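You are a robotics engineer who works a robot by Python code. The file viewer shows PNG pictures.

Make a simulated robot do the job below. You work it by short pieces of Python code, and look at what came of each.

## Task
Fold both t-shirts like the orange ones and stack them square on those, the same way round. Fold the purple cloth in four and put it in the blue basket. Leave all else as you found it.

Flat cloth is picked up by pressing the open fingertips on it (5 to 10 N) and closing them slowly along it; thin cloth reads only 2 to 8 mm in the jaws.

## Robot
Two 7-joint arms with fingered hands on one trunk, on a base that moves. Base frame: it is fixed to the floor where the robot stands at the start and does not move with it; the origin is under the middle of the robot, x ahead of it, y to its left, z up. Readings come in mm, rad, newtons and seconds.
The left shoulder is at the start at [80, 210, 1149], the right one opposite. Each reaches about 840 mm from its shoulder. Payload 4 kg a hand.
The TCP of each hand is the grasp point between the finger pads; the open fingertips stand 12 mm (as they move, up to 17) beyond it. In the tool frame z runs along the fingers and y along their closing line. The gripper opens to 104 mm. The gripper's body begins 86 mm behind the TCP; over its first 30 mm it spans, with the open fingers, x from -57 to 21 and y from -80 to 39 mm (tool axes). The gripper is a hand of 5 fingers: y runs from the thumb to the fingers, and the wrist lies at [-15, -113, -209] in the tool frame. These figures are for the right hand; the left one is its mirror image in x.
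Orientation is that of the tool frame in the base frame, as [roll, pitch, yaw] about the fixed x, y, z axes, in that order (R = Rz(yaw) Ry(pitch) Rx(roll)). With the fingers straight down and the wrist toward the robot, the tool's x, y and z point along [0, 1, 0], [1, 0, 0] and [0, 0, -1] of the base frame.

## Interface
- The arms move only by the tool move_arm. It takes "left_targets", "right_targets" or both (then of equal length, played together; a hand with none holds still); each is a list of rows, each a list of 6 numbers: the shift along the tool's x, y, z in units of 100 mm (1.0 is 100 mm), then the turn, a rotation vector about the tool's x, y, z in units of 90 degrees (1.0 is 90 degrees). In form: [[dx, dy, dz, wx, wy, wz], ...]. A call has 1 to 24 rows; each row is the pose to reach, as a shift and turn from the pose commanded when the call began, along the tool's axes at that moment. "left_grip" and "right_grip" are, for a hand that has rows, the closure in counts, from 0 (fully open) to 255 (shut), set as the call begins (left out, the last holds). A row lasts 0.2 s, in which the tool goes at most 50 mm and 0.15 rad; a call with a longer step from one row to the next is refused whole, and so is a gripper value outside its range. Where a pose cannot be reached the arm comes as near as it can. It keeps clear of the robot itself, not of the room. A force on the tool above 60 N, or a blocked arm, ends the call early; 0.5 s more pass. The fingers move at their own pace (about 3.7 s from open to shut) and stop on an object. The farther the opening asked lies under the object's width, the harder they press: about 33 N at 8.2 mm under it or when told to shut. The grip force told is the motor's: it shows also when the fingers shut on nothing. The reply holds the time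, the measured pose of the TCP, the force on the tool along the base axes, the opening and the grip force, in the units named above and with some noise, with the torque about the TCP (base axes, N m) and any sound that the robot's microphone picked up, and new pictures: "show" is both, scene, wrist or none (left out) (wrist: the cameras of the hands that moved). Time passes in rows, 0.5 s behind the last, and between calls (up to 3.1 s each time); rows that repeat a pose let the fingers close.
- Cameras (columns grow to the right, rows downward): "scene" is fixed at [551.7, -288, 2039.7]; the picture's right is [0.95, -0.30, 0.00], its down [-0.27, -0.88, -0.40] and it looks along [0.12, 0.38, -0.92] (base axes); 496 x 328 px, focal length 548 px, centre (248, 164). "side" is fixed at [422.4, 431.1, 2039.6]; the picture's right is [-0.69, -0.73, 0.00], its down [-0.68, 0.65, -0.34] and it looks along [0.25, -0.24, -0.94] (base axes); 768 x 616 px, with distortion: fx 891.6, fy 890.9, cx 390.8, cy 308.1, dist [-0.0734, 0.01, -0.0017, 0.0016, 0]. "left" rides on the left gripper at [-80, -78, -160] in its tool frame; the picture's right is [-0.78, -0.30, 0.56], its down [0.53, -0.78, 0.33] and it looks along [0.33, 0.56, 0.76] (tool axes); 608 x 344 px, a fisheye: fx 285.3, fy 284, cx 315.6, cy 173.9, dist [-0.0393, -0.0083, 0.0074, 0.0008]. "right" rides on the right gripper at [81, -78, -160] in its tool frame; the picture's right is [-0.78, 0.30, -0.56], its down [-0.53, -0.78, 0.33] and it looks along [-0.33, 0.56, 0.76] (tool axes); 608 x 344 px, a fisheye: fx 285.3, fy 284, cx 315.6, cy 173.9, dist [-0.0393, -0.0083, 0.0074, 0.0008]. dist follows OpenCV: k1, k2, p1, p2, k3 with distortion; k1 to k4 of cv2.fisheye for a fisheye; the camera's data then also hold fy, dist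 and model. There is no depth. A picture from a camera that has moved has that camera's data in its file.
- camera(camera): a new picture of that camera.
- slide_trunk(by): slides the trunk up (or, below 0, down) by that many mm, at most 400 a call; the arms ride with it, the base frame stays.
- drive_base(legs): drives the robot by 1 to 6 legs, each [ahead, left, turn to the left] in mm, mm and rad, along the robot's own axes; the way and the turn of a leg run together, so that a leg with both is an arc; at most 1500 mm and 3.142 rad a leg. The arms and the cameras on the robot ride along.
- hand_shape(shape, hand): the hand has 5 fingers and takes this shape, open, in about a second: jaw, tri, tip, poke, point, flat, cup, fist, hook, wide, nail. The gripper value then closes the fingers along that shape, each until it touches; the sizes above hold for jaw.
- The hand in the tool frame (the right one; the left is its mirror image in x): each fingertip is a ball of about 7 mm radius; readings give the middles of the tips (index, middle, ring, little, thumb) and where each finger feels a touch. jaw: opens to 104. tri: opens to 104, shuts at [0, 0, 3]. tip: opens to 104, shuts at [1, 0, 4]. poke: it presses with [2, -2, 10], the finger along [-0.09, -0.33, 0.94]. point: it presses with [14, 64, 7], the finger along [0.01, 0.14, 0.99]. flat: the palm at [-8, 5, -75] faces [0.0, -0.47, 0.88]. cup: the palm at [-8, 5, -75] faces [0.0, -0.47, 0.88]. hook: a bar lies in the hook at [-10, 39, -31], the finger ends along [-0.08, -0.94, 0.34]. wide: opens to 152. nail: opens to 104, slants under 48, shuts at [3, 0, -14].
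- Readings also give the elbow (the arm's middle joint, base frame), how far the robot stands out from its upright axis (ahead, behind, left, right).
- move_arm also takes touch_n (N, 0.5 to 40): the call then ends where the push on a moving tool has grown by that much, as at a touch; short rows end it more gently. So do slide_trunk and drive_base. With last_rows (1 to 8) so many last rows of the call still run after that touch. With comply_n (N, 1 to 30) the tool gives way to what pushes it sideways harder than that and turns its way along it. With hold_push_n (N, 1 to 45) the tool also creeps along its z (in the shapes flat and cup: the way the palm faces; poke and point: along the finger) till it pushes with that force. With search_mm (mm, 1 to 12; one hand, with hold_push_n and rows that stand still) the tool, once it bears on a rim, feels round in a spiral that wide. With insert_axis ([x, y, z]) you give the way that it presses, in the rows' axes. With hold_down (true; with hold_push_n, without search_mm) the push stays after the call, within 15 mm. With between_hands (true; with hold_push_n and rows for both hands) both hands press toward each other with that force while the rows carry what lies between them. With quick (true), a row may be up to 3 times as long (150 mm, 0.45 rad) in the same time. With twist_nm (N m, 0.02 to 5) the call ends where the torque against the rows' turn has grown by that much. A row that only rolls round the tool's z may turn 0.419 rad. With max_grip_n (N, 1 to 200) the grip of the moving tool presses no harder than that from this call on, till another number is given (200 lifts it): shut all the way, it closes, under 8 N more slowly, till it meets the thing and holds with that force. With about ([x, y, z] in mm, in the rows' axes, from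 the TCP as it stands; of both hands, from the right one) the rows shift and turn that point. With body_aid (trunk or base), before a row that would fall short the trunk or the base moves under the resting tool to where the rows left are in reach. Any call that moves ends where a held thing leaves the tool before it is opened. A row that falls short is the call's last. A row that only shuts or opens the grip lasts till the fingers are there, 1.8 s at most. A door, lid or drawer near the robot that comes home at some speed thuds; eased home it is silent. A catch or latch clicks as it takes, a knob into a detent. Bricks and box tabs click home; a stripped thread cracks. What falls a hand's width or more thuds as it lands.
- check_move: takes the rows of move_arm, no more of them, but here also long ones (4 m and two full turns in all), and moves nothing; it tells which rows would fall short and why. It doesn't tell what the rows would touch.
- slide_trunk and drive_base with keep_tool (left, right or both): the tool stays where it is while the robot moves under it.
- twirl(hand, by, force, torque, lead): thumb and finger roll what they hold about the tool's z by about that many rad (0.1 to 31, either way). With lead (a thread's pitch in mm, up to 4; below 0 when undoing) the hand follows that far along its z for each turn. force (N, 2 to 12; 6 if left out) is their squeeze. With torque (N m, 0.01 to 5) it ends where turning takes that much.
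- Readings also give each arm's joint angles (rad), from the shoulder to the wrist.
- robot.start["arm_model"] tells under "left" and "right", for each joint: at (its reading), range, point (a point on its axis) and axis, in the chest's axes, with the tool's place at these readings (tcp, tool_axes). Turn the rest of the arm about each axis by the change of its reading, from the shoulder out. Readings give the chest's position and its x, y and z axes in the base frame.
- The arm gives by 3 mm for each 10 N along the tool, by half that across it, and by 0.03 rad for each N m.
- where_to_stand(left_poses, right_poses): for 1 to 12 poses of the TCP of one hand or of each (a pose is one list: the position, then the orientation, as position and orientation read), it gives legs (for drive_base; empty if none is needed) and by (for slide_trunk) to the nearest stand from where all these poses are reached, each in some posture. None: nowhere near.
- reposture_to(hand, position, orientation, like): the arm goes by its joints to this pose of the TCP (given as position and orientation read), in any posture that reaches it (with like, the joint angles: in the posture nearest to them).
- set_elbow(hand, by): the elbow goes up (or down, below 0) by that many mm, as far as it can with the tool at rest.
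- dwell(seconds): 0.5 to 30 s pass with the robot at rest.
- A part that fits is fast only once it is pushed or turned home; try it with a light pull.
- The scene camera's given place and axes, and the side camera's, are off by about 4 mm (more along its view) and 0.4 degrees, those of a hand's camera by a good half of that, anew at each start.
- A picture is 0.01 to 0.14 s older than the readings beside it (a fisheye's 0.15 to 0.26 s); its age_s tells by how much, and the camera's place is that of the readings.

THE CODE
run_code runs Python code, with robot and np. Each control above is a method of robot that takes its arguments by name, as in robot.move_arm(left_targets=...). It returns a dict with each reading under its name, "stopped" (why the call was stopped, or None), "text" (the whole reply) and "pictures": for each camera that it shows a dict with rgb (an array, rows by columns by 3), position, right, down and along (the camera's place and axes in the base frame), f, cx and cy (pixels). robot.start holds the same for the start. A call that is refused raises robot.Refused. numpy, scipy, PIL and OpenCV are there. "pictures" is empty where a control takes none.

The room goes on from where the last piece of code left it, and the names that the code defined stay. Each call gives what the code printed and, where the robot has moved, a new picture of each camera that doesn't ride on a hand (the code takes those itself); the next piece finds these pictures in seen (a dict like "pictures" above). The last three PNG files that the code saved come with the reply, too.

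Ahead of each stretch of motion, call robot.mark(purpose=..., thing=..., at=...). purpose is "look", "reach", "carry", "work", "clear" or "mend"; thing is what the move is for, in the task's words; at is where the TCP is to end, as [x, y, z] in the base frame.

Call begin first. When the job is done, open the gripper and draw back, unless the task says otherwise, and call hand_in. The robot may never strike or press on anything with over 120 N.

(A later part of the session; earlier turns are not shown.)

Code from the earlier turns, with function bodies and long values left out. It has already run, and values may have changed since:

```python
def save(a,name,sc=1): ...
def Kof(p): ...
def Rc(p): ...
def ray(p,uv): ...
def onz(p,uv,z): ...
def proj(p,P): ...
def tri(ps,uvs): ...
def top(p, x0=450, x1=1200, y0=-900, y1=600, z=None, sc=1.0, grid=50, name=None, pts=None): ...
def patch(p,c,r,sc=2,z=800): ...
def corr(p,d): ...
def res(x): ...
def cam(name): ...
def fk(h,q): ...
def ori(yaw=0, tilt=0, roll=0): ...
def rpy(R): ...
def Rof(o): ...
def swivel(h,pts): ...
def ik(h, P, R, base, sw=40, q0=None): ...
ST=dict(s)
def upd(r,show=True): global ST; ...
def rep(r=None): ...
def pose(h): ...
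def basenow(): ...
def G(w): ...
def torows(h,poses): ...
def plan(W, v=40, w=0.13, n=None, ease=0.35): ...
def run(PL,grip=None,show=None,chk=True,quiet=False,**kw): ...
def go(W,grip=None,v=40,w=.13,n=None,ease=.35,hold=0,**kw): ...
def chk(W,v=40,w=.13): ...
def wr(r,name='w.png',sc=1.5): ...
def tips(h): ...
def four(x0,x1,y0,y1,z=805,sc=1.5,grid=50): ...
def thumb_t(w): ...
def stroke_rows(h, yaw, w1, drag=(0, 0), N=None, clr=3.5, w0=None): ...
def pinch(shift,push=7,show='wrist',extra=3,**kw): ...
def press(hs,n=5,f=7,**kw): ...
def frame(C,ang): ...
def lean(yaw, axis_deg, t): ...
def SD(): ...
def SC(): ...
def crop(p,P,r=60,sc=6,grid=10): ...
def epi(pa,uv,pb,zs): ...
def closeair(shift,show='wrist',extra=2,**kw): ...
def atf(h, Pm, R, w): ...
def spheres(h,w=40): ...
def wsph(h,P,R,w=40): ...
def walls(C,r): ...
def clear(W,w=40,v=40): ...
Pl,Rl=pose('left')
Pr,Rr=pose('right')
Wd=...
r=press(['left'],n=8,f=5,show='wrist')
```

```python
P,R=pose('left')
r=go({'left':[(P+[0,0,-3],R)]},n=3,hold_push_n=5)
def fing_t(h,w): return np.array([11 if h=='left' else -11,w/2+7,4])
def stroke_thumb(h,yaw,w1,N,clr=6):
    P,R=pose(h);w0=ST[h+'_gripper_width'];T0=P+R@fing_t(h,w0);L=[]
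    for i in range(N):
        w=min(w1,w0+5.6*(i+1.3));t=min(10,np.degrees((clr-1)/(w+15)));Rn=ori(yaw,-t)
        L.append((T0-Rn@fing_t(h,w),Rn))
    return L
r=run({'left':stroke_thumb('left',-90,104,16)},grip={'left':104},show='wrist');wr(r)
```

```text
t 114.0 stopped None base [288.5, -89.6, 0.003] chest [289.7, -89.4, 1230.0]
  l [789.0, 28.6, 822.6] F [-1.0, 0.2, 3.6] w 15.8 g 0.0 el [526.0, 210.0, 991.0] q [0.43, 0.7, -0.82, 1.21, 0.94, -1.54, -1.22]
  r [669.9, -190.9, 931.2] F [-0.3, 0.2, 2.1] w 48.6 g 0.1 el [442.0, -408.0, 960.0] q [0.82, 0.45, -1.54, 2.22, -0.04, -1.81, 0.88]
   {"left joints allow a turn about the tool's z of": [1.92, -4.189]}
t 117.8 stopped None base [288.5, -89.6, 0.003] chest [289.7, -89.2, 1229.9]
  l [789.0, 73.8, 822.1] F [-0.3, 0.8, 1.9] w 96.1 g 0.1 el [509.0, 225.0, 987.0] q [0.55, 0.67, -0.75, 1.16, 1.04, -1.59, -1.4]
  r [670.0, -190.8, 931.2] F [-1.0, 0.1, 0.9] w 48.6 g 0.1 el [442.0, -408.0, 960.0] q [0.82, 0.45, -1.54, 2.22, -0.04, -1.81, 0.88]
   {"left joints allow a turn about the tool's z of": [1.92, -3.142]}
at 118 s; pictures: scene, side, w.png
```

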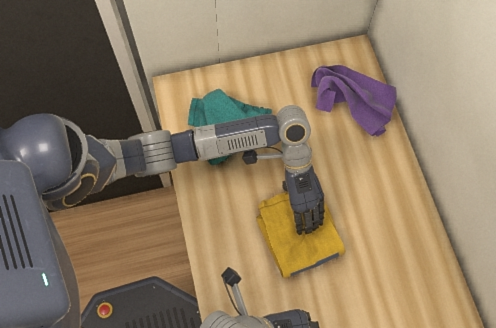

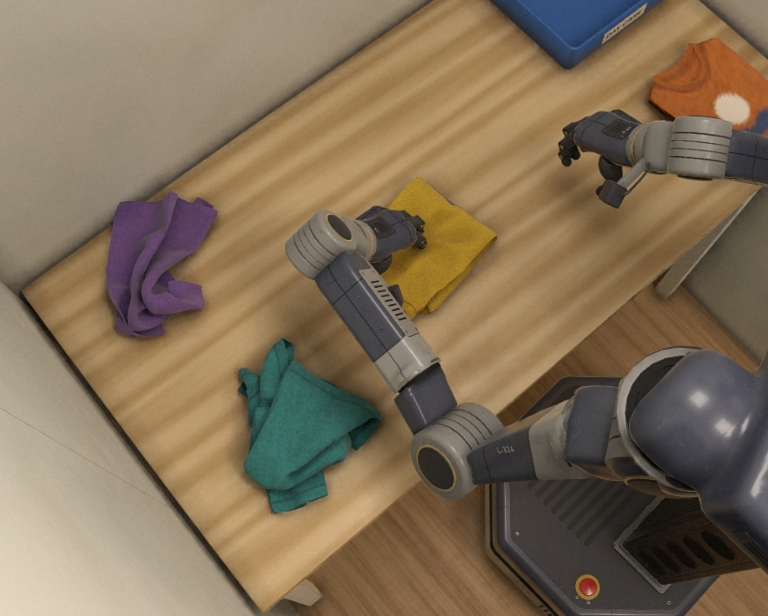

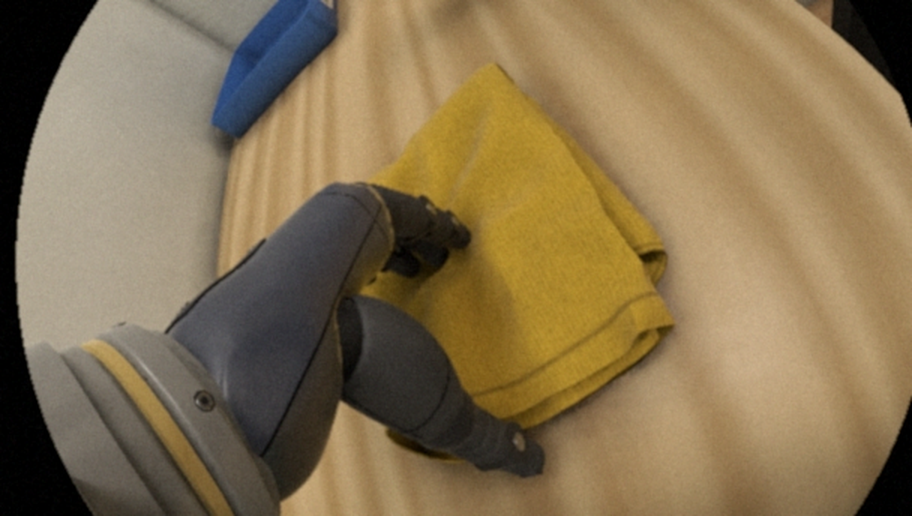

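```python
robot.mark(purpose='reach',thing='folded yellow t-shirt, at its fold',at=[790,-60,825])
P,R=pose('left')
Wd={'left':[(P+[0,3,45],R),((740,230,955),ori(-55)),((690,300,965),ori(-30))],'right':[((680,-185,930),ori(-12)),((740,-130,915),ori(-45,-6)),((785,-70,885),ori(-85,-14))]}
clear(Wd,70);chk(Wd)
r=go(Wd,grip={'right':56,'left':60},v=40,show='wrist');wr(r)
four(660,920,-150,200,z=815,sc=2)
```

```text
hand-hand [207, 203, 190, 176, 174, 184, 196, 208, 224, 234, 235, 236, 236, 236] walls b/l/r [240. 114. 404.]
14 every row is in reach
left fingertips at the last pose, as now bent (base frame): [[738.0, 266.0, 963.0], [746.0, 280.0, 961.0], [756.0, 295.0, 965.0], [761.0, 309.0, 984.0], [639.0, 330.0, 963.0]]
right fingertips at the last pose, as now bent (base frame): [[793.0, -99.0, 873.0], [776.0, -101.0, 873.0], [760.0, -103.0, 877.0], [745.0, -110.0, 888.0], [782.0, -37.0, 890.0]]
t 121.8 stopped None base [288.5, -89.6, 0.003] chest [289.8, -87.3, 1229.2]
  l [689.7, 300.7, 964.6] F [0.6, 0.8, -0.2] w 60.1 g 0.0 el [414.0, 255.0, 964.0] q [1.17, 0.55, -0.44, 1.8, 0.91, -1.89, -0.8]
  r [785.1, -69.3, 885.7] F [-2.1, -0.3, 0.1] w 55.1 g 0.1 el [515.0, -147.0, 1016.0] q [-0.77, 0.84, 0.29, 1.03, -0.63, -2.0, 1.86]
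   {"left joints allow a turn about the tool's z of": [2.793, -1.745], "right joints allow a turn about the tool's z of": [1.222, -4.887]}
at 122 s; pictures: scene, side, w.png, t1.png, t2.png
```

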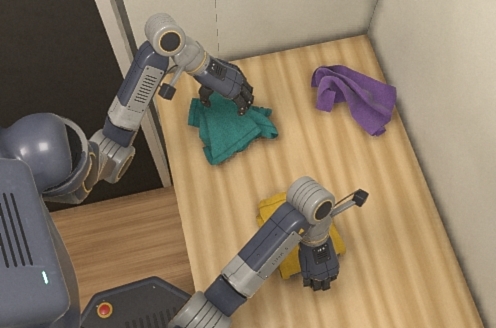

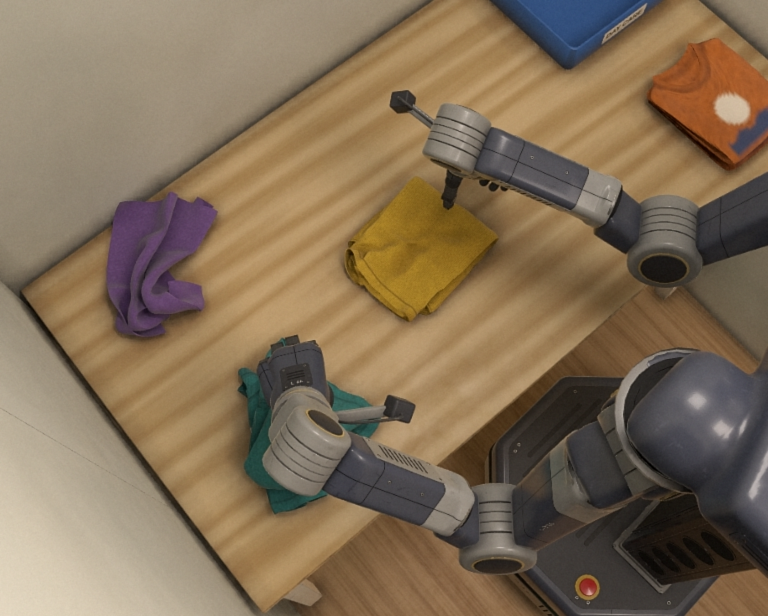

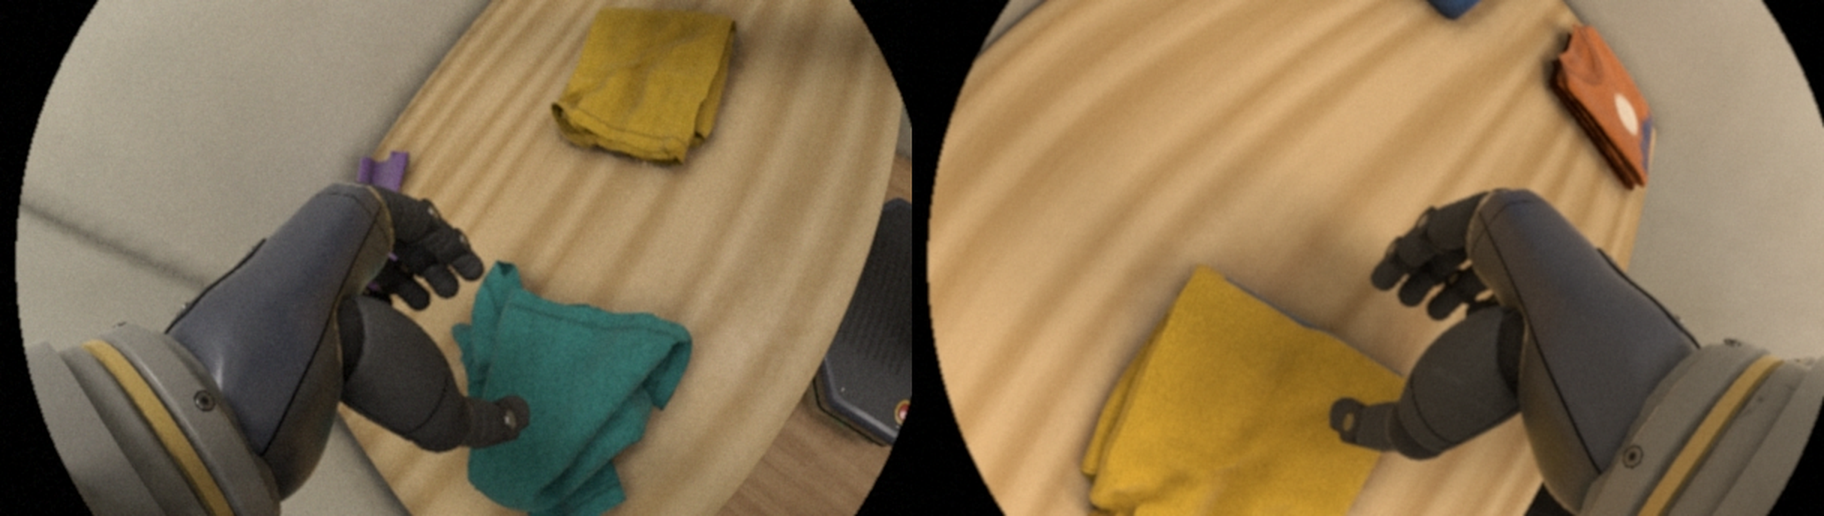

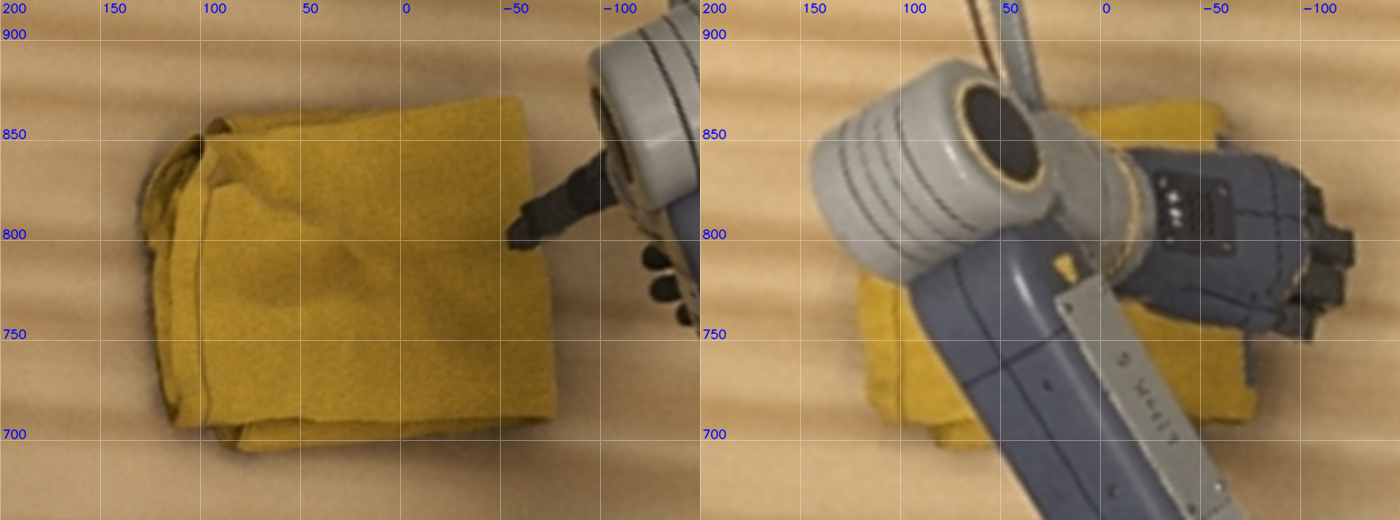

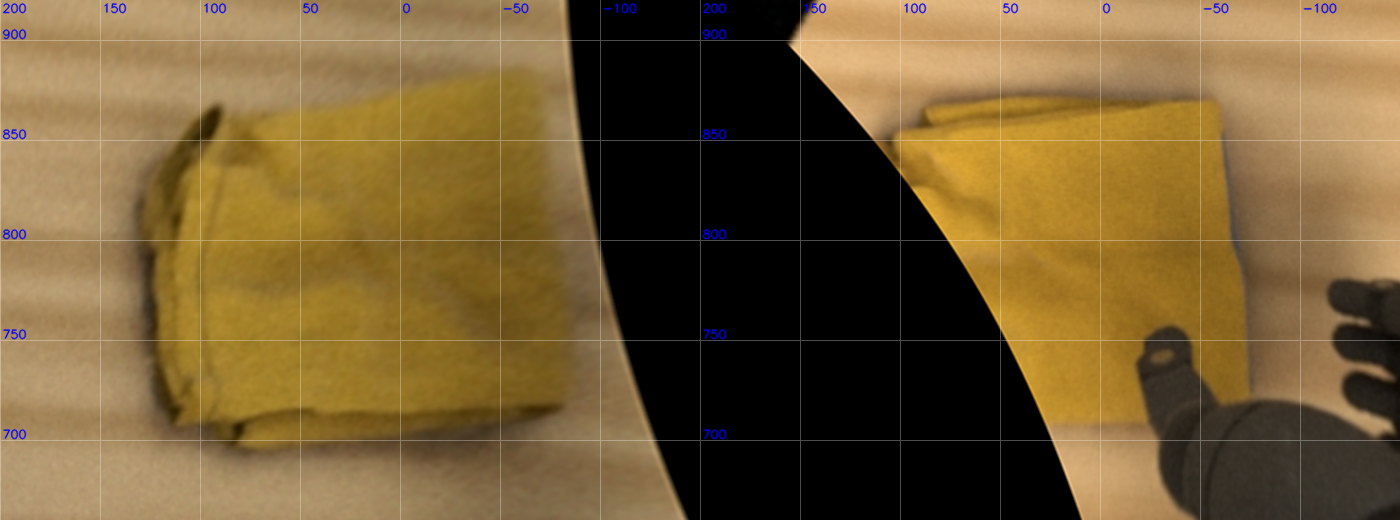

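```python
Wd={'right':[((790,-56,850),ori(-84,-6)),((792,-54,820),ori(-84,-3))]}
chk(Wd)
print(ik('right',(792,-54,815),ori(-84,-3),basenow(),sw=-10,q0=ST['right_joint angles']))
print(ik('right',(792,-54,815),ori(-84,-3),basenow(),sw=30,q0=ST['right_joint angles']))
for b in [(288,-90,0,1230),(150,-120,0,1230),(150,-120,0,1330)]:
  for P,R in [((800,-35,1040),ori(-84,0)),((740,-508,1030),ori(-3,10)),((555,-500,850),ori(-3,40))]:
    for sw in(-20,10,40):
        q,e,E,s_=ik('right',P,R,b,sw=sw);print(b,P,q.round(2),round(e,1),E.round(0),round(s_))
```

```text
2 every row is in reach
right fingertips at the last pose, as now bent (base frame): [[802.0, -88.0, 813.0], [785.0, -90.0, 813.0], [768.0, -92.0, 817.0], [753.0, -97.0, 829.0], [788.0, -18.0, 818.0]]
(array([-0.772,  0.934,  0.204,  0.558, -0.671, -1.8  ,  2.096]), 3.989696206072367e-13, array([ 528.175, -137.167, 1035.6  ]), np.float64(-10.0))
(array([-0.545,  0.971, -0.602,  0.558,  0.05 , -1.858,  2.282]), 3.3697760739093023e-13, array([ 576.415, -186.201, 1046.903]), np.float64(29.99999999999145))
(288, -90, 0, 1230) (800, -35, 1040) [-1.01  1.41  0.94  0.65 -1.62 -1.98  1.74] 0.1 [ 509.  -44. 1171.] -53
(288, -90, 0, 1230) (800, -35, 1040) [-1.01  1.41  0.94  0.65 -1.62 -1.98  1.74] 0.1 [ 509.  -44. 1171.] -53
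(288, -90, 0, 1230) (800, -35, 1040) [-1.01  1.41  0.94  0.65 -1.61 -1.98  1.74] 0.2 [ 509.  -44. 1171.] -53
(288, -90, 0, 1230) (740, -508, 1030) [ 0.28  0.65  0.59  1.92  0.23 -1.88 -0.69] 0.0 [ 531. -337.  982.] -20
(288, -90, 0, 1230) (740, -508, 1030) [ 1.02  0.59 -0.32  1.92  0.63 -1.7  -0.29] 0.0 [ 440. -433.  970.] 10
(288, -90, 0, 1230) (740, -508, 1030) [ 1.53  0.86 -1.01  1.92  0.92 -1.4   0.01] 0.0 [ 358. -523. 1026.] 40
(288, -90, 0, 1230) (555, -500, 850) [ 1.84 -0.26 -0.08  1.74  1.31 -1.68 -1.69] 0.0 [ 390. -208.  945.] -2
(288, -90, 0, 1230) (555, -500, 850) [ 1.23 -0.28  0.37  1.74  1.45 -1.52 -1.66] 0.0 [ 339. -203.  947.] 10
(288, -90, 0, 1230) (555, -500, 850) [ 0.38 -0.53  0.83  1.74  1.8  -1.13 -1.68] 0.0 [ 220. -228.  978.] 40
(150, -120, 0, 1230) (800, -35, 1040) [-0.66  1.57  0.35  0.06 -0.93 -1.73  1.99] 53.7 [ 461. -143. 1213.] -20
(150, -120, 0, 1230) (800, -35, 1040) [-0.64  1.57 -0.17  0.06 -0.4  -1.74  2.01] 53.7 [ 470. -155. 1211.] 10
(150, -120, 0, 1230) (800, -35, 1040) [-0.63  1.58 -0.7   0.06  0.13 -1.74  2.02] 53.7 [ 478. -166. 1218.] 40
(150, -120, 0, 1230) (740, -508, 1030) [ 0.15  0.83  0.48  1.52  0.05 -1.56 -0.54] 0.0 [ 437. -353. 1016.] -20
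(150, -120, 0, 1230) (740, -508, 1030) [ 0.64  0.79 -0.25  1.52  0.42 -1.48 -0.19] 0.0 [ 386. -454. 1006.] 10
(150, -120, 0, 1230) (740, -508, 1030) [ 1.03  0.99 -0.88  1.52  0.74 -1.28  0.11] 0.0 [ 340. -548. 1054.] 40
(150, -120, 0, 1230) (555, -500, 850) [ 1.84 -0.34 -0.57  1.74  1.19 -1.2  -1.61] 0.0 [ 249. -215.  953.] -19
(150, -120, 0, 1230) (555, -500, 850) [ 0.53 -0.29  0.36  1.74  1.46 -0.83 -1.5 ] 0.0 [ 142. -272.  948.] 10
(150, -120, 0, 1230) (555, -500, 850) [-0.32 -0.53  0.81  1.74  1.84 -0.43 -1.55] 0.0 [  67. -369.  978.] 40
(150, -120, 0, 1330) (800, -35, 1040) [-0.65  1.42  0.36  0.06 -0.91 -1.59  2.08] 56.4 [ 457. -148. 1267.] -20
(150, -120, 0, 1330) (800, -35, 1040) [-0.64  1.42 -0.17  0.06 -0.38 -1.6   2.09] 56.4 [ 466. -160. 1265.] 10
(150, -120, 0, 1330) (800, -35, 1040) [-0.62  1.42 -0.7   0.06  0.15 -1.6   2.11] 56.4 [ 475. -171. 1272.] 40
(150, -120, 0, 1330) (740, -508, 1030) [ 0.08  0.64  0.58  1.45  0.12 -1.31 -0.63] 0.0 [ 394. -334. 1080.] -20
(150, -120, 0, 1330) (740, -508, 1030) [ 0.68  0.59 -0.31  1.45  0.41 -1.22 -0.28] 0.0 [ 342. -431. 1070.] 10
(150, -120, 0, 1330) (740, -508, 1030) [ 1.1   0.81 -1.03  1.45  0.66 -1.04  0.05] 0.0 [ 308. -526. 1115.] 40
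(150, -120, 0, 1330) (555, -500, 850) [ 1.84 -0.26 -0.56  1.36  1.36 -1.12 -1.94] 0.0 [ 243. -238. 1045.] -18
(150, -120, 0, 1330) (555, -500, 850) [ 0.5  -0.23  0.37  1.36  1.74 -0.82 -1.94] 0.0 [ 157. -284. 1042.] 10
(150, -120, 0, 1330) (555, -500, 850) [-0.37 -0.43  0.8   1.36  2.33 -0.53 -2.17] 0.0 [  96. -368. 1062.] 40
at 122 s; pictures: scene, side
```

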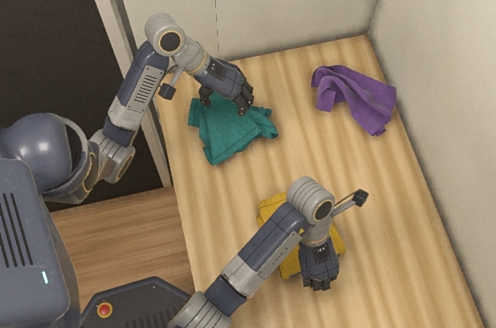

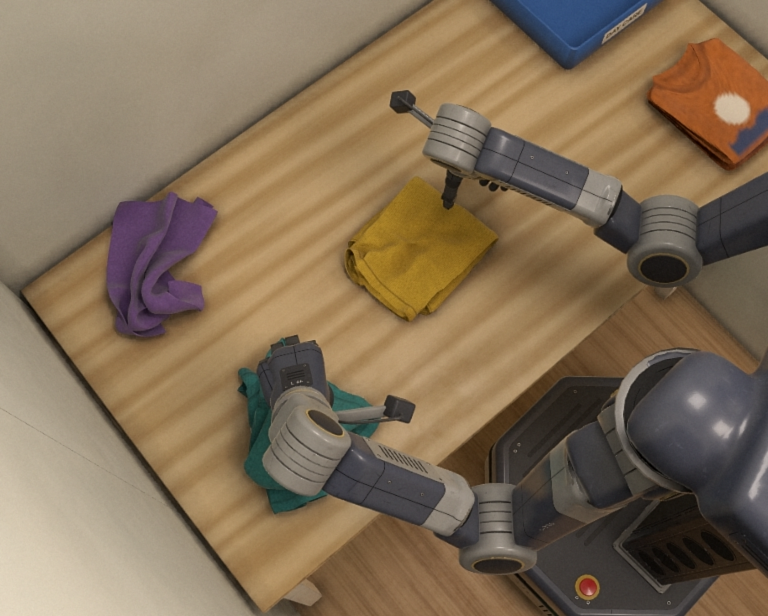

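```python
r=go(Wd,grip={'right':42},v=18)
r=press(['right'],n=6,f=7,show='wrist');a=r['pictures']['right']['rgb']
r=pinch({'right':-1},push=7,max_grip_n=22);save(np.hstack([a,r['pictures']['right']['rgb']]),'w.png',1.5);print(ST['right_fingertips'])
```

```text
t 123.1 stopped None base [288.5, -89.6, 0.003] chest [290.0, -87.3, 1229.2]
  l [689.7, 300.6, 964.8] F [0.4, 0.5, -0.3] w 60.1 g 0.0 el [415.0, 255.0, 965.0] q [1.17, 0.55, -0.44, 1.8, 0.91, -1.9, -0.8]
  r [792.1, -53.8, 819.8] F [-1.2, -1.0, 1.5] w 42.8 g 0.1 el [523.0, -135.0, 1031.0] q [-0.79, 0.91, 0.24, 0.62, -0.7, -1.82, 2.07]
   {"right joints allow a turn about the tool's z of": [0.349, -4.014]}
t 124.7 stopped None base [288.5, -89.6, 0.003] chest [289.4, -87.4, 1229.2]
  l [689.5, 300.6, 964.7] F [0.4, 0.6, -0.3] w 60.1 g 0.0 el [415.0, 255.0, 965.0] q [1.17, 0.56, -0.44, 1.8, 0.91, -1.9, -0.8]
  r [792.6, -53.5, 815.9] F [-1.6, -0.9, 5.5] w 43.9 g 0.0 el [523.0, -136.0, 1030.0] q [-0.78, 0.91, 0.24, 0.61, -0.7, -1.81, 2.07]
   {"right joints allow a turn about the tool's z of": [0.349, -4.014]}
t 127.4 stopped None base [288.5, -89.6, 0.003] chest [289.4, -86.9, 1229.1]
  l [689.4, 301.0, 964.8] F [0.4, 0.6, -0.3] w 60.1 g 0.1 el [415.0, 256.0, 965.0] q [1.17, 0.56, -0.44, 1.8, 0.91, -1.9, -0.8]
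  r [790.1, -31.0, 817.6] F [-1.5, 0.8, 6.6] w 0.0 g 22.5 el [529.0, -123.0, 1046.0] q [-0.81, 0.98, 0.24, 0.5, -0.69, -1.79, 2.13]
   {"right joints allow a turn about the tool's z of": [0.175, -4.014]}
[[7.1, 4.7, 5.3], [-10.4, 4.9, 4.7], [-28.3, 1.1, -0.3], [-42.5, 2.1, -13.3], [-0.4, -11.9, 4.0]]
at 128 s; pictures: scene, side, w.png
```

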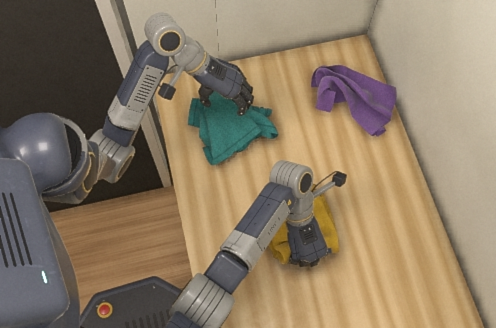

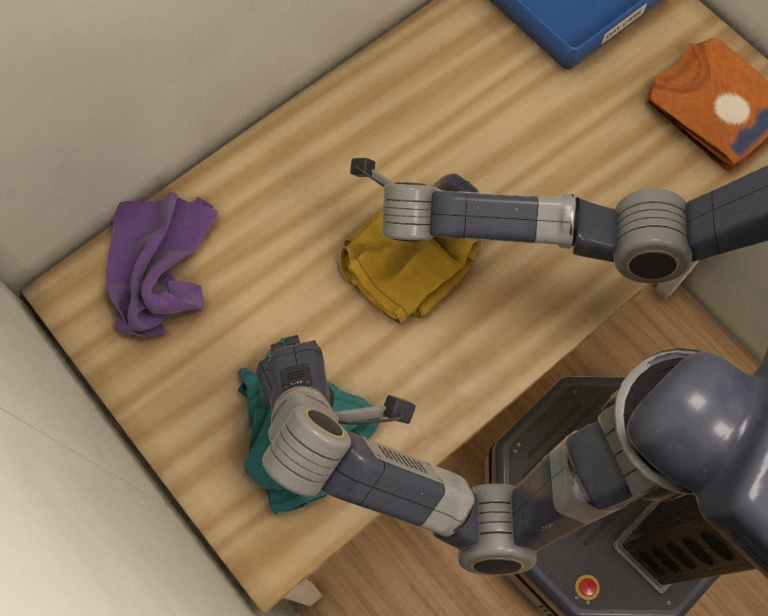

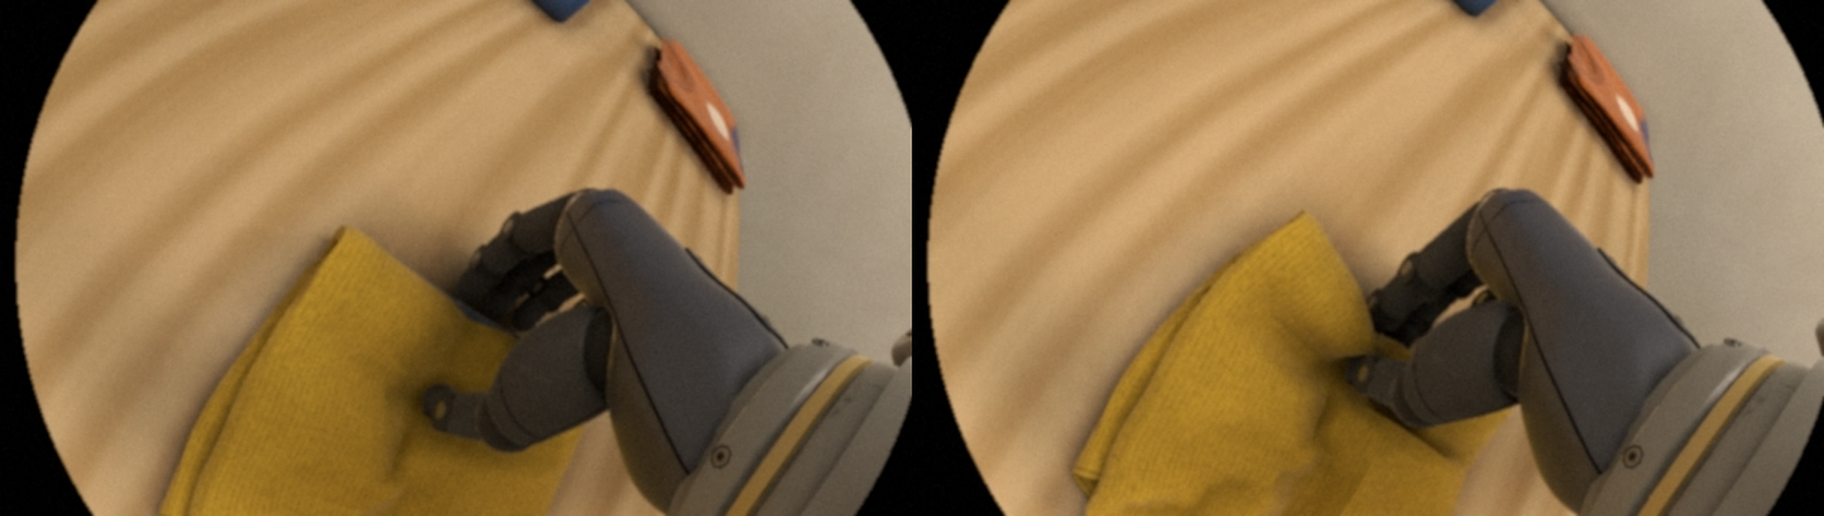

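```python
robot.mark(purpose='carry',thing='folded yellow t-shirt',at=[560,-505,850])
Wd={'right':[((790,-35,870),ori(-82,-3)),((790,-75,950),ori(-74,-3)),((780,-140,1030),ori(-55,0))]}
chk(Wd)
r=go(Wd,v=25,show='wrist');wr(r);print(ST['right_fingertips'])
```

```text
7 every row is in reach
right fingertips at the last pose, as now bent (base frame): [[788.0, -141.0, 1023.0], [774.0, -151.0, 1023.0], [757.0, -158.0, 1028.0], [745.0, -167.0, 1041.0], [773.0, -131.0, 1024.0]]
t 130.6 stopped None base [288.5, -89.6, 0.003] chest [289.8, -87.4, 1229.1]
  l [689.7, 300.6, 964.8] F [0.6, -0.1, 0.5] w 60.1 g 0.0 el [415.0, 256.0, 965.0] q [1.17, 0.56, -0.44, 1.8, 0.91, -1.9, -0.8]
  r [779.2, -140.9, 1027.9] F [-1.4, -0.3, -1.0] w 0.0 g 21.9 el [480.0, -98.0, 1036.0] q [-1.01, 0.93, 0.58, 1.51, -1.23, -1.91, 0.87]
   {"right joints allow a turn about the tool's z of": [1.92, -1.92]}
[[7.6, 5.0, 4.5], [-10.7, 5.6, 5.1], [-28.5, -0.5, -0.7], [-42.5, 2.1, -13.3], [1.1, -11.2, 3.5]]
at 131 s; pictures: scene, side, w.png
```

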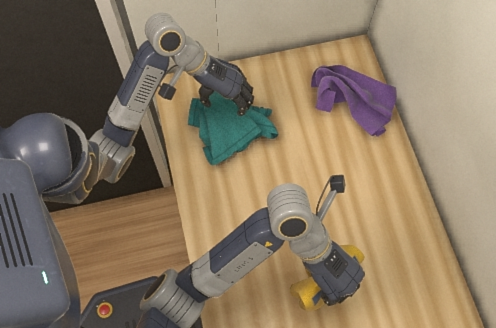

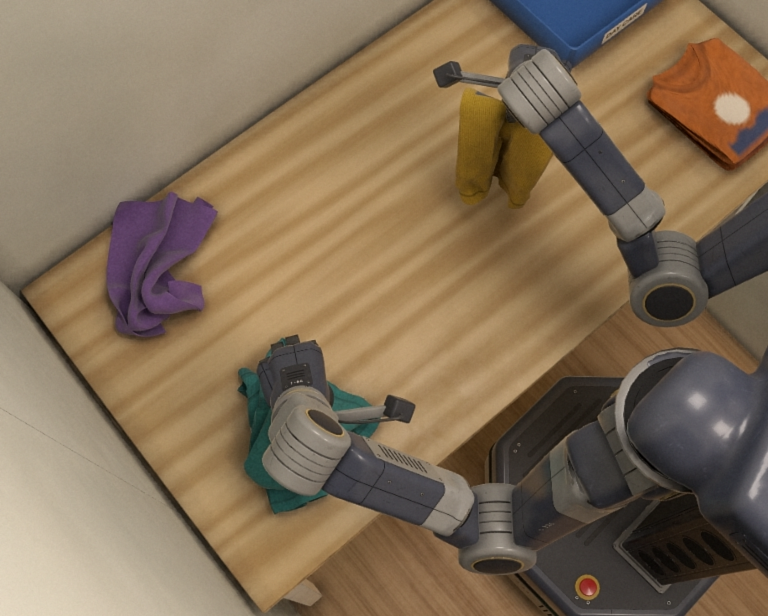

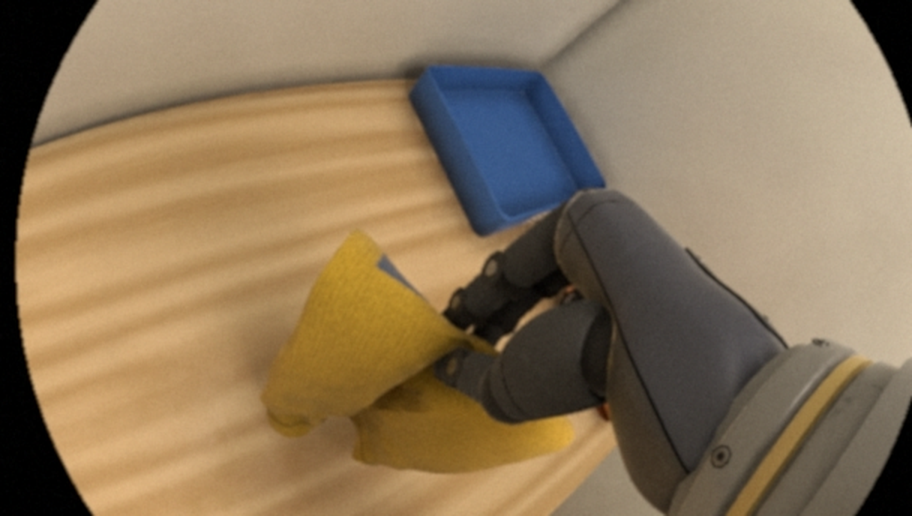

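```python
ps,pc,pl,pr=SD(),SC(),cam('left'),cam('right')
Q=[780,-140,930]
save(np.hstack([crop(ps,Q,100,3),crop(pc,Q,50,6),crop(pl,Q,75,4)]),'t1.png')
save(pl['rgb'],'l.png',2)
```

```text
at 135 s; pictures: t1.png, l.png
```

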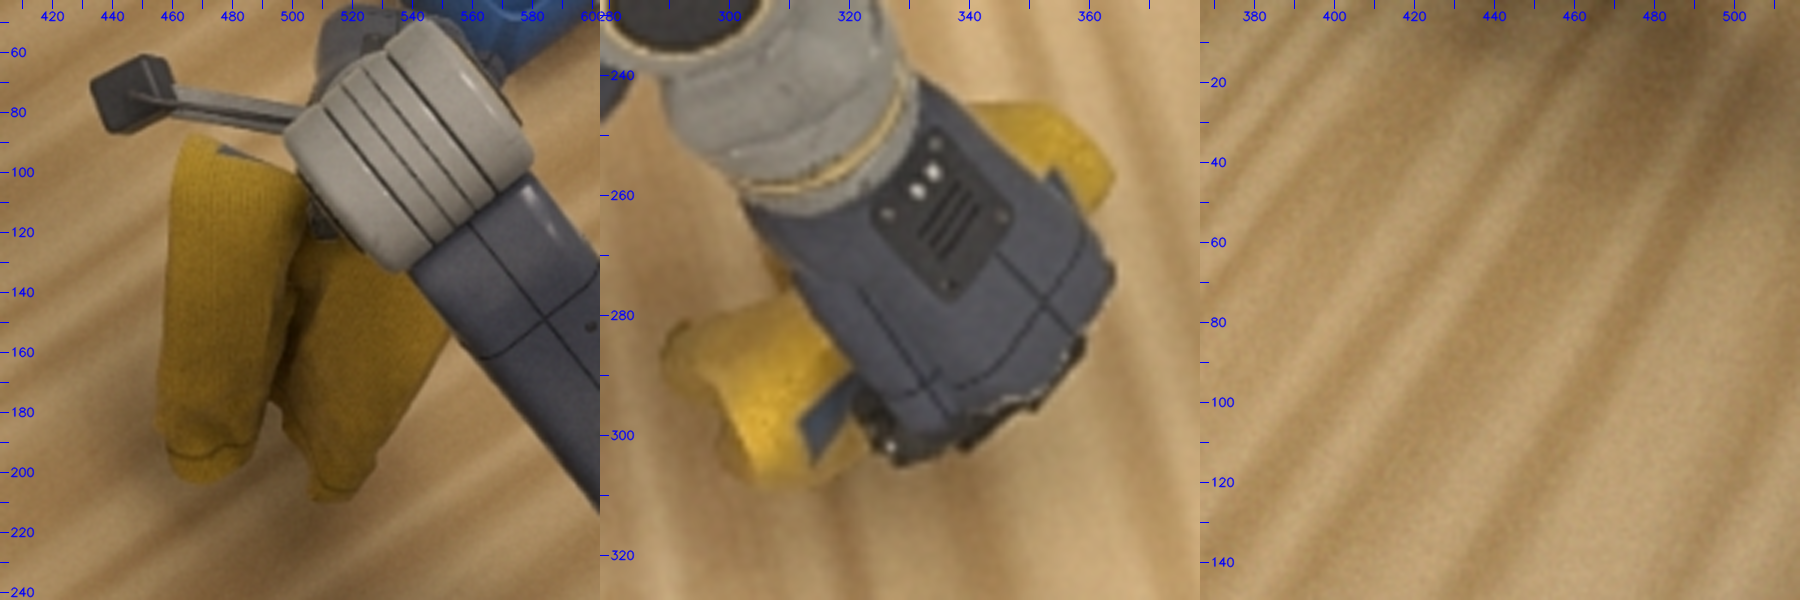

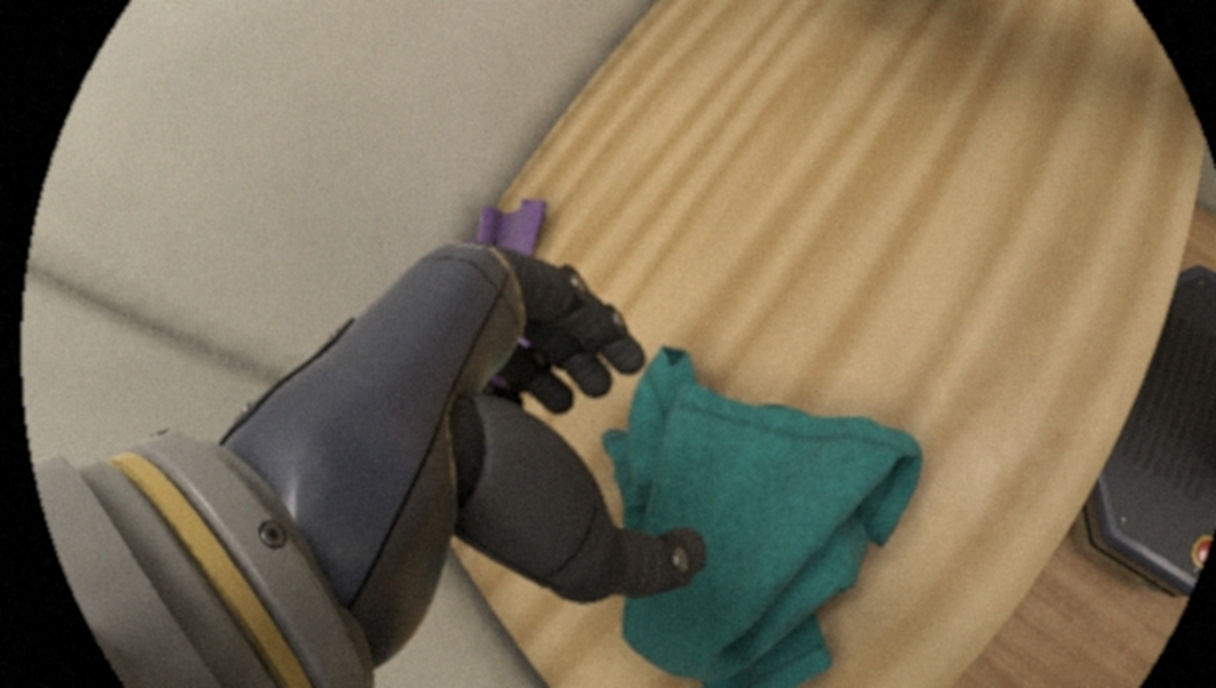

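```python
for b in [(40,-130,0,1229),(0,-110,0,1229),(0,-110,0,1130)]:
  for P,R in [((765,-512,1040),ori(-1,0)),((640,-512,985),ori(-1,30)),((548,-510,842),ori(-1,52))]:
    for sw in(-20,10,40):
        q,e,E,s_=ik('right',P,R,b,sw=sw,q0=[.3,.6,.2,1.5,.3,-1,-.3]);print(b,P,q.round(2),round(e,1),E.round(0),round(s_))
Wd={'right':[((790,-260,1045),ori(-28,2)),((800,-380,1050),ori(-1,5))]}
chk(Wd);clear(Wd,10)
```

```text
(40, -130, 0, 1229) (765, -512, 1040) [ 0.23  1.34  0.36  0.57 -0.11 -1.28 -0.41] 0.0 [ 399. -401. 1142.] -20
(40, -130, 0, 1229) (765, -512, 1040) [ 0.38  1.33 -0.18  0.57  0.35 -1.26 -0.26] 0.0 [ 382. -451. 1137.] 10
(40, -130, 0, 1229) (765, -512, 1040) [ 0.52  1.39 -0.71  0.57  0.81 -1.18 -0.13] 0.0 [ 366. -497. 1160.] 40
(40, -130, 0, 1229) (640, -512, 985) [ 0.02  0.54  0.69  1.61  0.42 -1.13 -0.77] 0.0 [ 258. -331.  963.] -20
(40, -130, 0, 1229) (640, -512, 985) [ 0.8   0.47 -0.38  1.61  0.6  -0.95 -0.39] 0.0 [ 196. -433.  953.] 10
(40, -130, 0, 1229) (640, -512, 985) [ 1.25  0.7  -1.08  1.61  0.68 -0.75 -0.04] 0.1 [ 160. -523.  993.] 37
(40, -130, 0, 1229) (548, -510, 842) [ 1.84 -0.08 -1.01  1.38  1.7  -0.82 -1.87] 0.0 [ 111. -304.  931.] -6
(40, -130, 0, 1229) (548, -510, 842) [-0.56 -0.12  1.17  1.38  1.97 -0.64 -1.95] 0.0 [  72. -348.  932.] 10
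(40, -130, 0, 1229) (548, -510, 842) [-1.02 -0.43  1.21  1.38  2.8  -0.41 -2.43] 0.0 [  33. -444.  959.] 40
(0, -110, 0, 1229) (765, -512, 1040) [ 0.33  1.57  0.35  0.06 -0.12 -1.   -0.39] 7.3 [ 364. -412. 1210.] -20
(0, -110, 0, 1229) (765, -512, 1040) [ 0.35  1.57 -0.18  0.06  0.4  -0.99 -0.37] 7.3 [ 359. -426. 1208.] 10
(0, -110, 0, 1229) (765, -512, 1040) [ 0.36  1.57 -0.7   0.06  0.91 -0.98 -0.36] 7.3 [ 354. -440. 1215.] 40
(0, -110, 0, 1229) (640, -512, 985) [ 0.13  0.64  0.58  1.42  0.42 -1.07 -0.79] 0.0 [ 244. -333.  979.] -20
(0, -110, 0, 1229) (640, -512, 985) [ 0.72  0.6  -0.31  1.42  0.63 -0.89 -0.44] 0.0 [ 189. -426.  970.] 10
(0, -110, 0, 1229) (640, -512, 985) [ 1.13  0.81 -1.03  1.42  0.76 -0.67 -0.07] 0.0 [ 152. -519. 1014.] 40
(0, -110, 0, 1229) (548, -510, 842) [-0.28  0.24  1.26  1.24  1.51 -0.91 -1.87] 0.0 [ 135. -285.  936.] -20
(0, -110, 0, 1229) (548, -510, 842) [ 1.43  0.15 -0.85  1.24  1.98 -0.62 -1.95] 0.0 [  68. -354.  930.] 9
(0, -110, 0, 1229) (548, -510, 842) [ 1.71  0.25 -1.3   1.24  2.25 -0.52 -2.06] 0.1 [  49. -388.  937.] 21
(0, -110, 0, 1130) (765, -512, 1040) [ 0.33  1.73  0.35  0.06 -0.14 -1.12 -0.35] 14.4 [ 363. -412. 1158.] -20
(0, -110, 0, 1130) (765, -512, 1040) [ 0.34  1.72 -0.18  0.06  0.38 -1.12 -0.33] 14.4 [ 358. -426. 1157.] 10
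(0, -110, 0, 1130) (765, -512, 1040) [ 0.36  1.73 -0.7   0.06  0.9  -1.11 -0.32] 14.4 [ 352. -439. 1163.] 40
(0, -110, 0, 1130) (640, -512, 985) [ 0.19  0.83  0.48  1.5   0.31 -1.28 -0.63] 0.0 [ 285. -352.  914.] -20
(0, -110, 0, 1130) (640, -512, 985) [ 0.68  0.79 -0.25  1.5   0.57 -1.13 -0.29] 0.0 [ 229. -450.  905.] 10
(0, -110, 0, 1130) (640, -512, 985) [ 1.07  0.98 -0.89  1.5   0.79 -0.91  0.03] 0.0 [ 181. -541.  952.] 40
(0, -110, 0, 1130) (548, -510, 842) [-0.36  0.28  1.3   1.57  1.22 -0.93 -1.47] 0.0 [ 144. -276.  840.] -20
(0, -110, 0, 1130) (548, -510, 842) [ 1.53  0.17 -0.95  1.57  1.52 -0.57 -1.36] 0.0 [  63. -361.  832.] 10
(0, -110, 0, 1130) (548, -510, 842) [ 1.83  0.4  -1.48  1.57  1.81 -0.34 -1.41] 0.1 [  29. -426.  852.] 29
8 every row is in reach
right fingertips at the last pose, as now bent (base frame): [[806.0, -372.0, 1045.0], [806.0, -390.0, 1045.0], [800.0, -408.0, 1050.0], [801.0, -423.0, 1063.0], [790.0, -379.0, 1046.0]]
hand-hand [308, 342, 382, 411, 443, 477, 510, 538] walls b/l/r [265. 116. 204.]
at 138 s; pictures: scene, side
```

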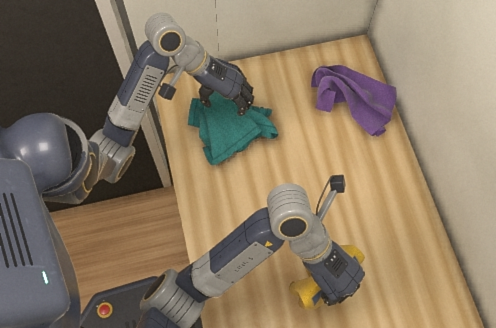

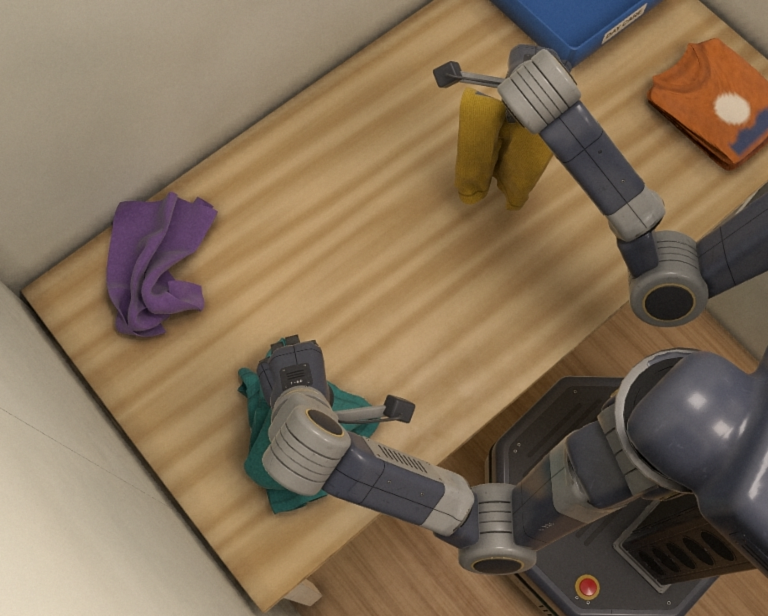

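```python
Wd={'right':[((778,-310,1055),ori(-26,6)),((762,-505,1058),ori(-1,14))]}
chk(Wd);clear(Wd,10)
r=go(Wd,v=32)
r=upd(robot.drive_base(legs=[[-295,-45,0]],keep_tool='right'))
pr=cam('right');save(pr['rgb'],'w.png',2)
```

```text
10 every row is in reach
right fingertips at the last pose, as now bent (base frame): [[770.0, -497.0, 1054.0], [769.0, -515.0, 1054.0], [763.0, -533.0, 1058.0], [762.0, -548.0, 1071.0], [753.0, -504.0, 1052.0]]
hand-hand [309, 344, 386, 420, 457, 498, 540, 580, 618, 650] walls b/l/r [293. 116.  75.]
t 145.1 stopped None base [288.5, -89.6, 0.003] chest [289.9, -89.0, 1229.3]
  l [689.7, 299.9, 965.1] F [-0.8, -0.1, 0.6] w 60.1 g 0.0 el [415.0, 255.0, 965.0] q [1.17, 0.56, -0.44, 1.8, 0.91, -1.9, -0.8]
  r [763.6, -505.8, 1057.4] F [-0.9, -0.1, 0.1] w 0.0 g 22.2 el [614.0, -274.0, 1059.0] q [-0.03, 1.0, 1.06, 1.89, -0.12, -1.91, -1.08]
   {"right joints allow a turn about the tool's z of": [4.014, -0.175]}
t 151.9 stopped None base [-8.9, -131.2, -0.002] chest [-4.9, -134.6, 1228.6]
  l [394.1, 254.3, 965.2] F [0.0, 3.1, 1.1] w 60.1 g 0.0 el [119.0, 210.0, 964.0] q [1.17, 0.56, -0.44, 1.8, 0.91, -1.9, -0.8]
  r [763.1, -505.7, 1057.6] F [0.1, -0.2, -0.2] w 0.0 g 22.5 el [363.0, -351.0, 1151.0] q [0.08, 1.36, 0.84, 0.66, -0.36, -1.05, -0.62]
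at 152 s; pictures: scene, side, w.png
```

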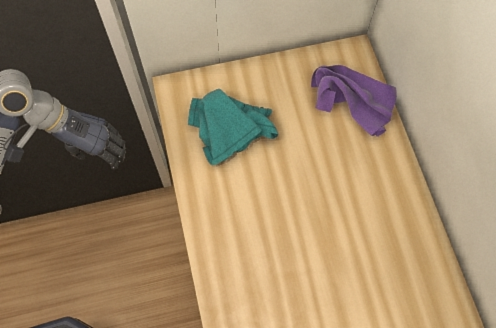

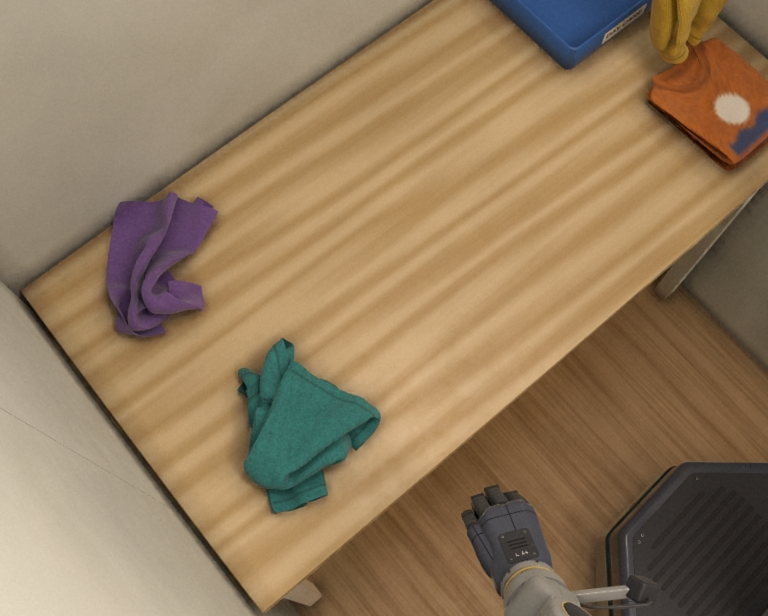

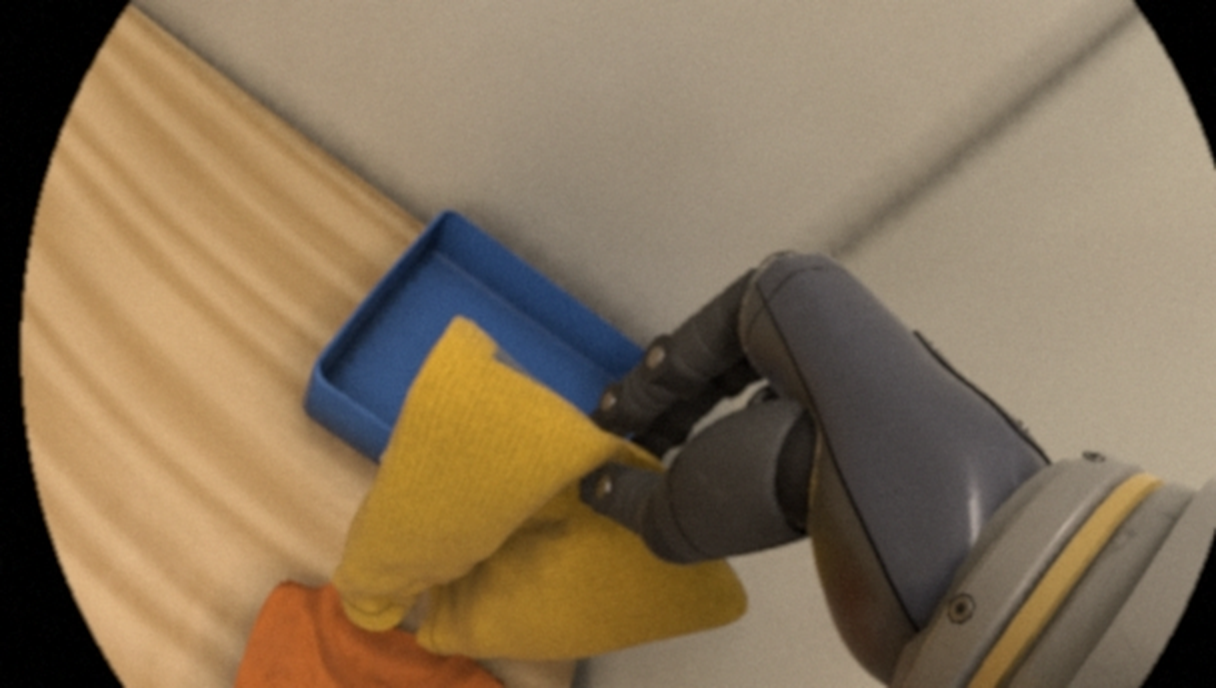

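```python
ps=SD()
save(np.hstack([crop(ps,[750,-505,880],60,6),crop(pr,[750,-505,930],120,3)]),'t1.png')
for uv in [(185,312),(213,322),(170,290),(230,160),(372,302)]:
    print(uv,epi(pr,uv,ps,[850,870,890,1000,1020]))
```

```text
(185, 312) [(850, [715.0, -484.0], [675.0, 65.0]), (870, [712.0, -481.0], [679.0, 61.0]), (890, [708.0, -477.0], [684.0, 56.0]), (1000, [687.0, -458.0], [710.0, 26.0]), (1020, [683.0, -454.0], [715.0, 20.0])]
(213, 322) [(850, [718.0, -521.0], [688.0, 51.0]), (870, [714.0, -515.0], [692.0, 47.0]), (890, [710.0, -510.0], [695.0, 43.0]), (1000, [688.0, -478.0], [718.0, 18.0]), (1020, [684.0, -473.0], [722.0, 12.0])]
(170, 290) [(850, [733.0, -458.0], [656.0, 68.0]), (870, [728.0, -456.0], [661.0, 63.0]), (890, [723.0, -454.0], [667.0, 58.0]), (1000, [696.0, -443.0], [698.0, 28.0]), (1020, [692.0, -441.0], [704.0, 22.0])]
(230, 160) [(850, [967.0, -458.0], [548.0, -18.0]), (870, [948.0, -456.0], [558.0, -19.0]), (890, [930.0, -454.0], [567.0, -20.0]), (1000, [828.0, -443.0], [628.0, -26.0]), (1020, [810.0, -441.0], [640.0, -28.0])]
(372, 302) [(850, [843.0, -790.0], [730.0, -81.0]), (870, [832.0, -769.0], [731.0, -79.0]), (890, [821.0, -748.0], [733.0, -77.0]), (1000, [759.0, -630.0], [743.0, -66.0]), (1020, [747.0, -608.0], [745.0, -64.0])]
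at 153 s; pictures: t1.png
```

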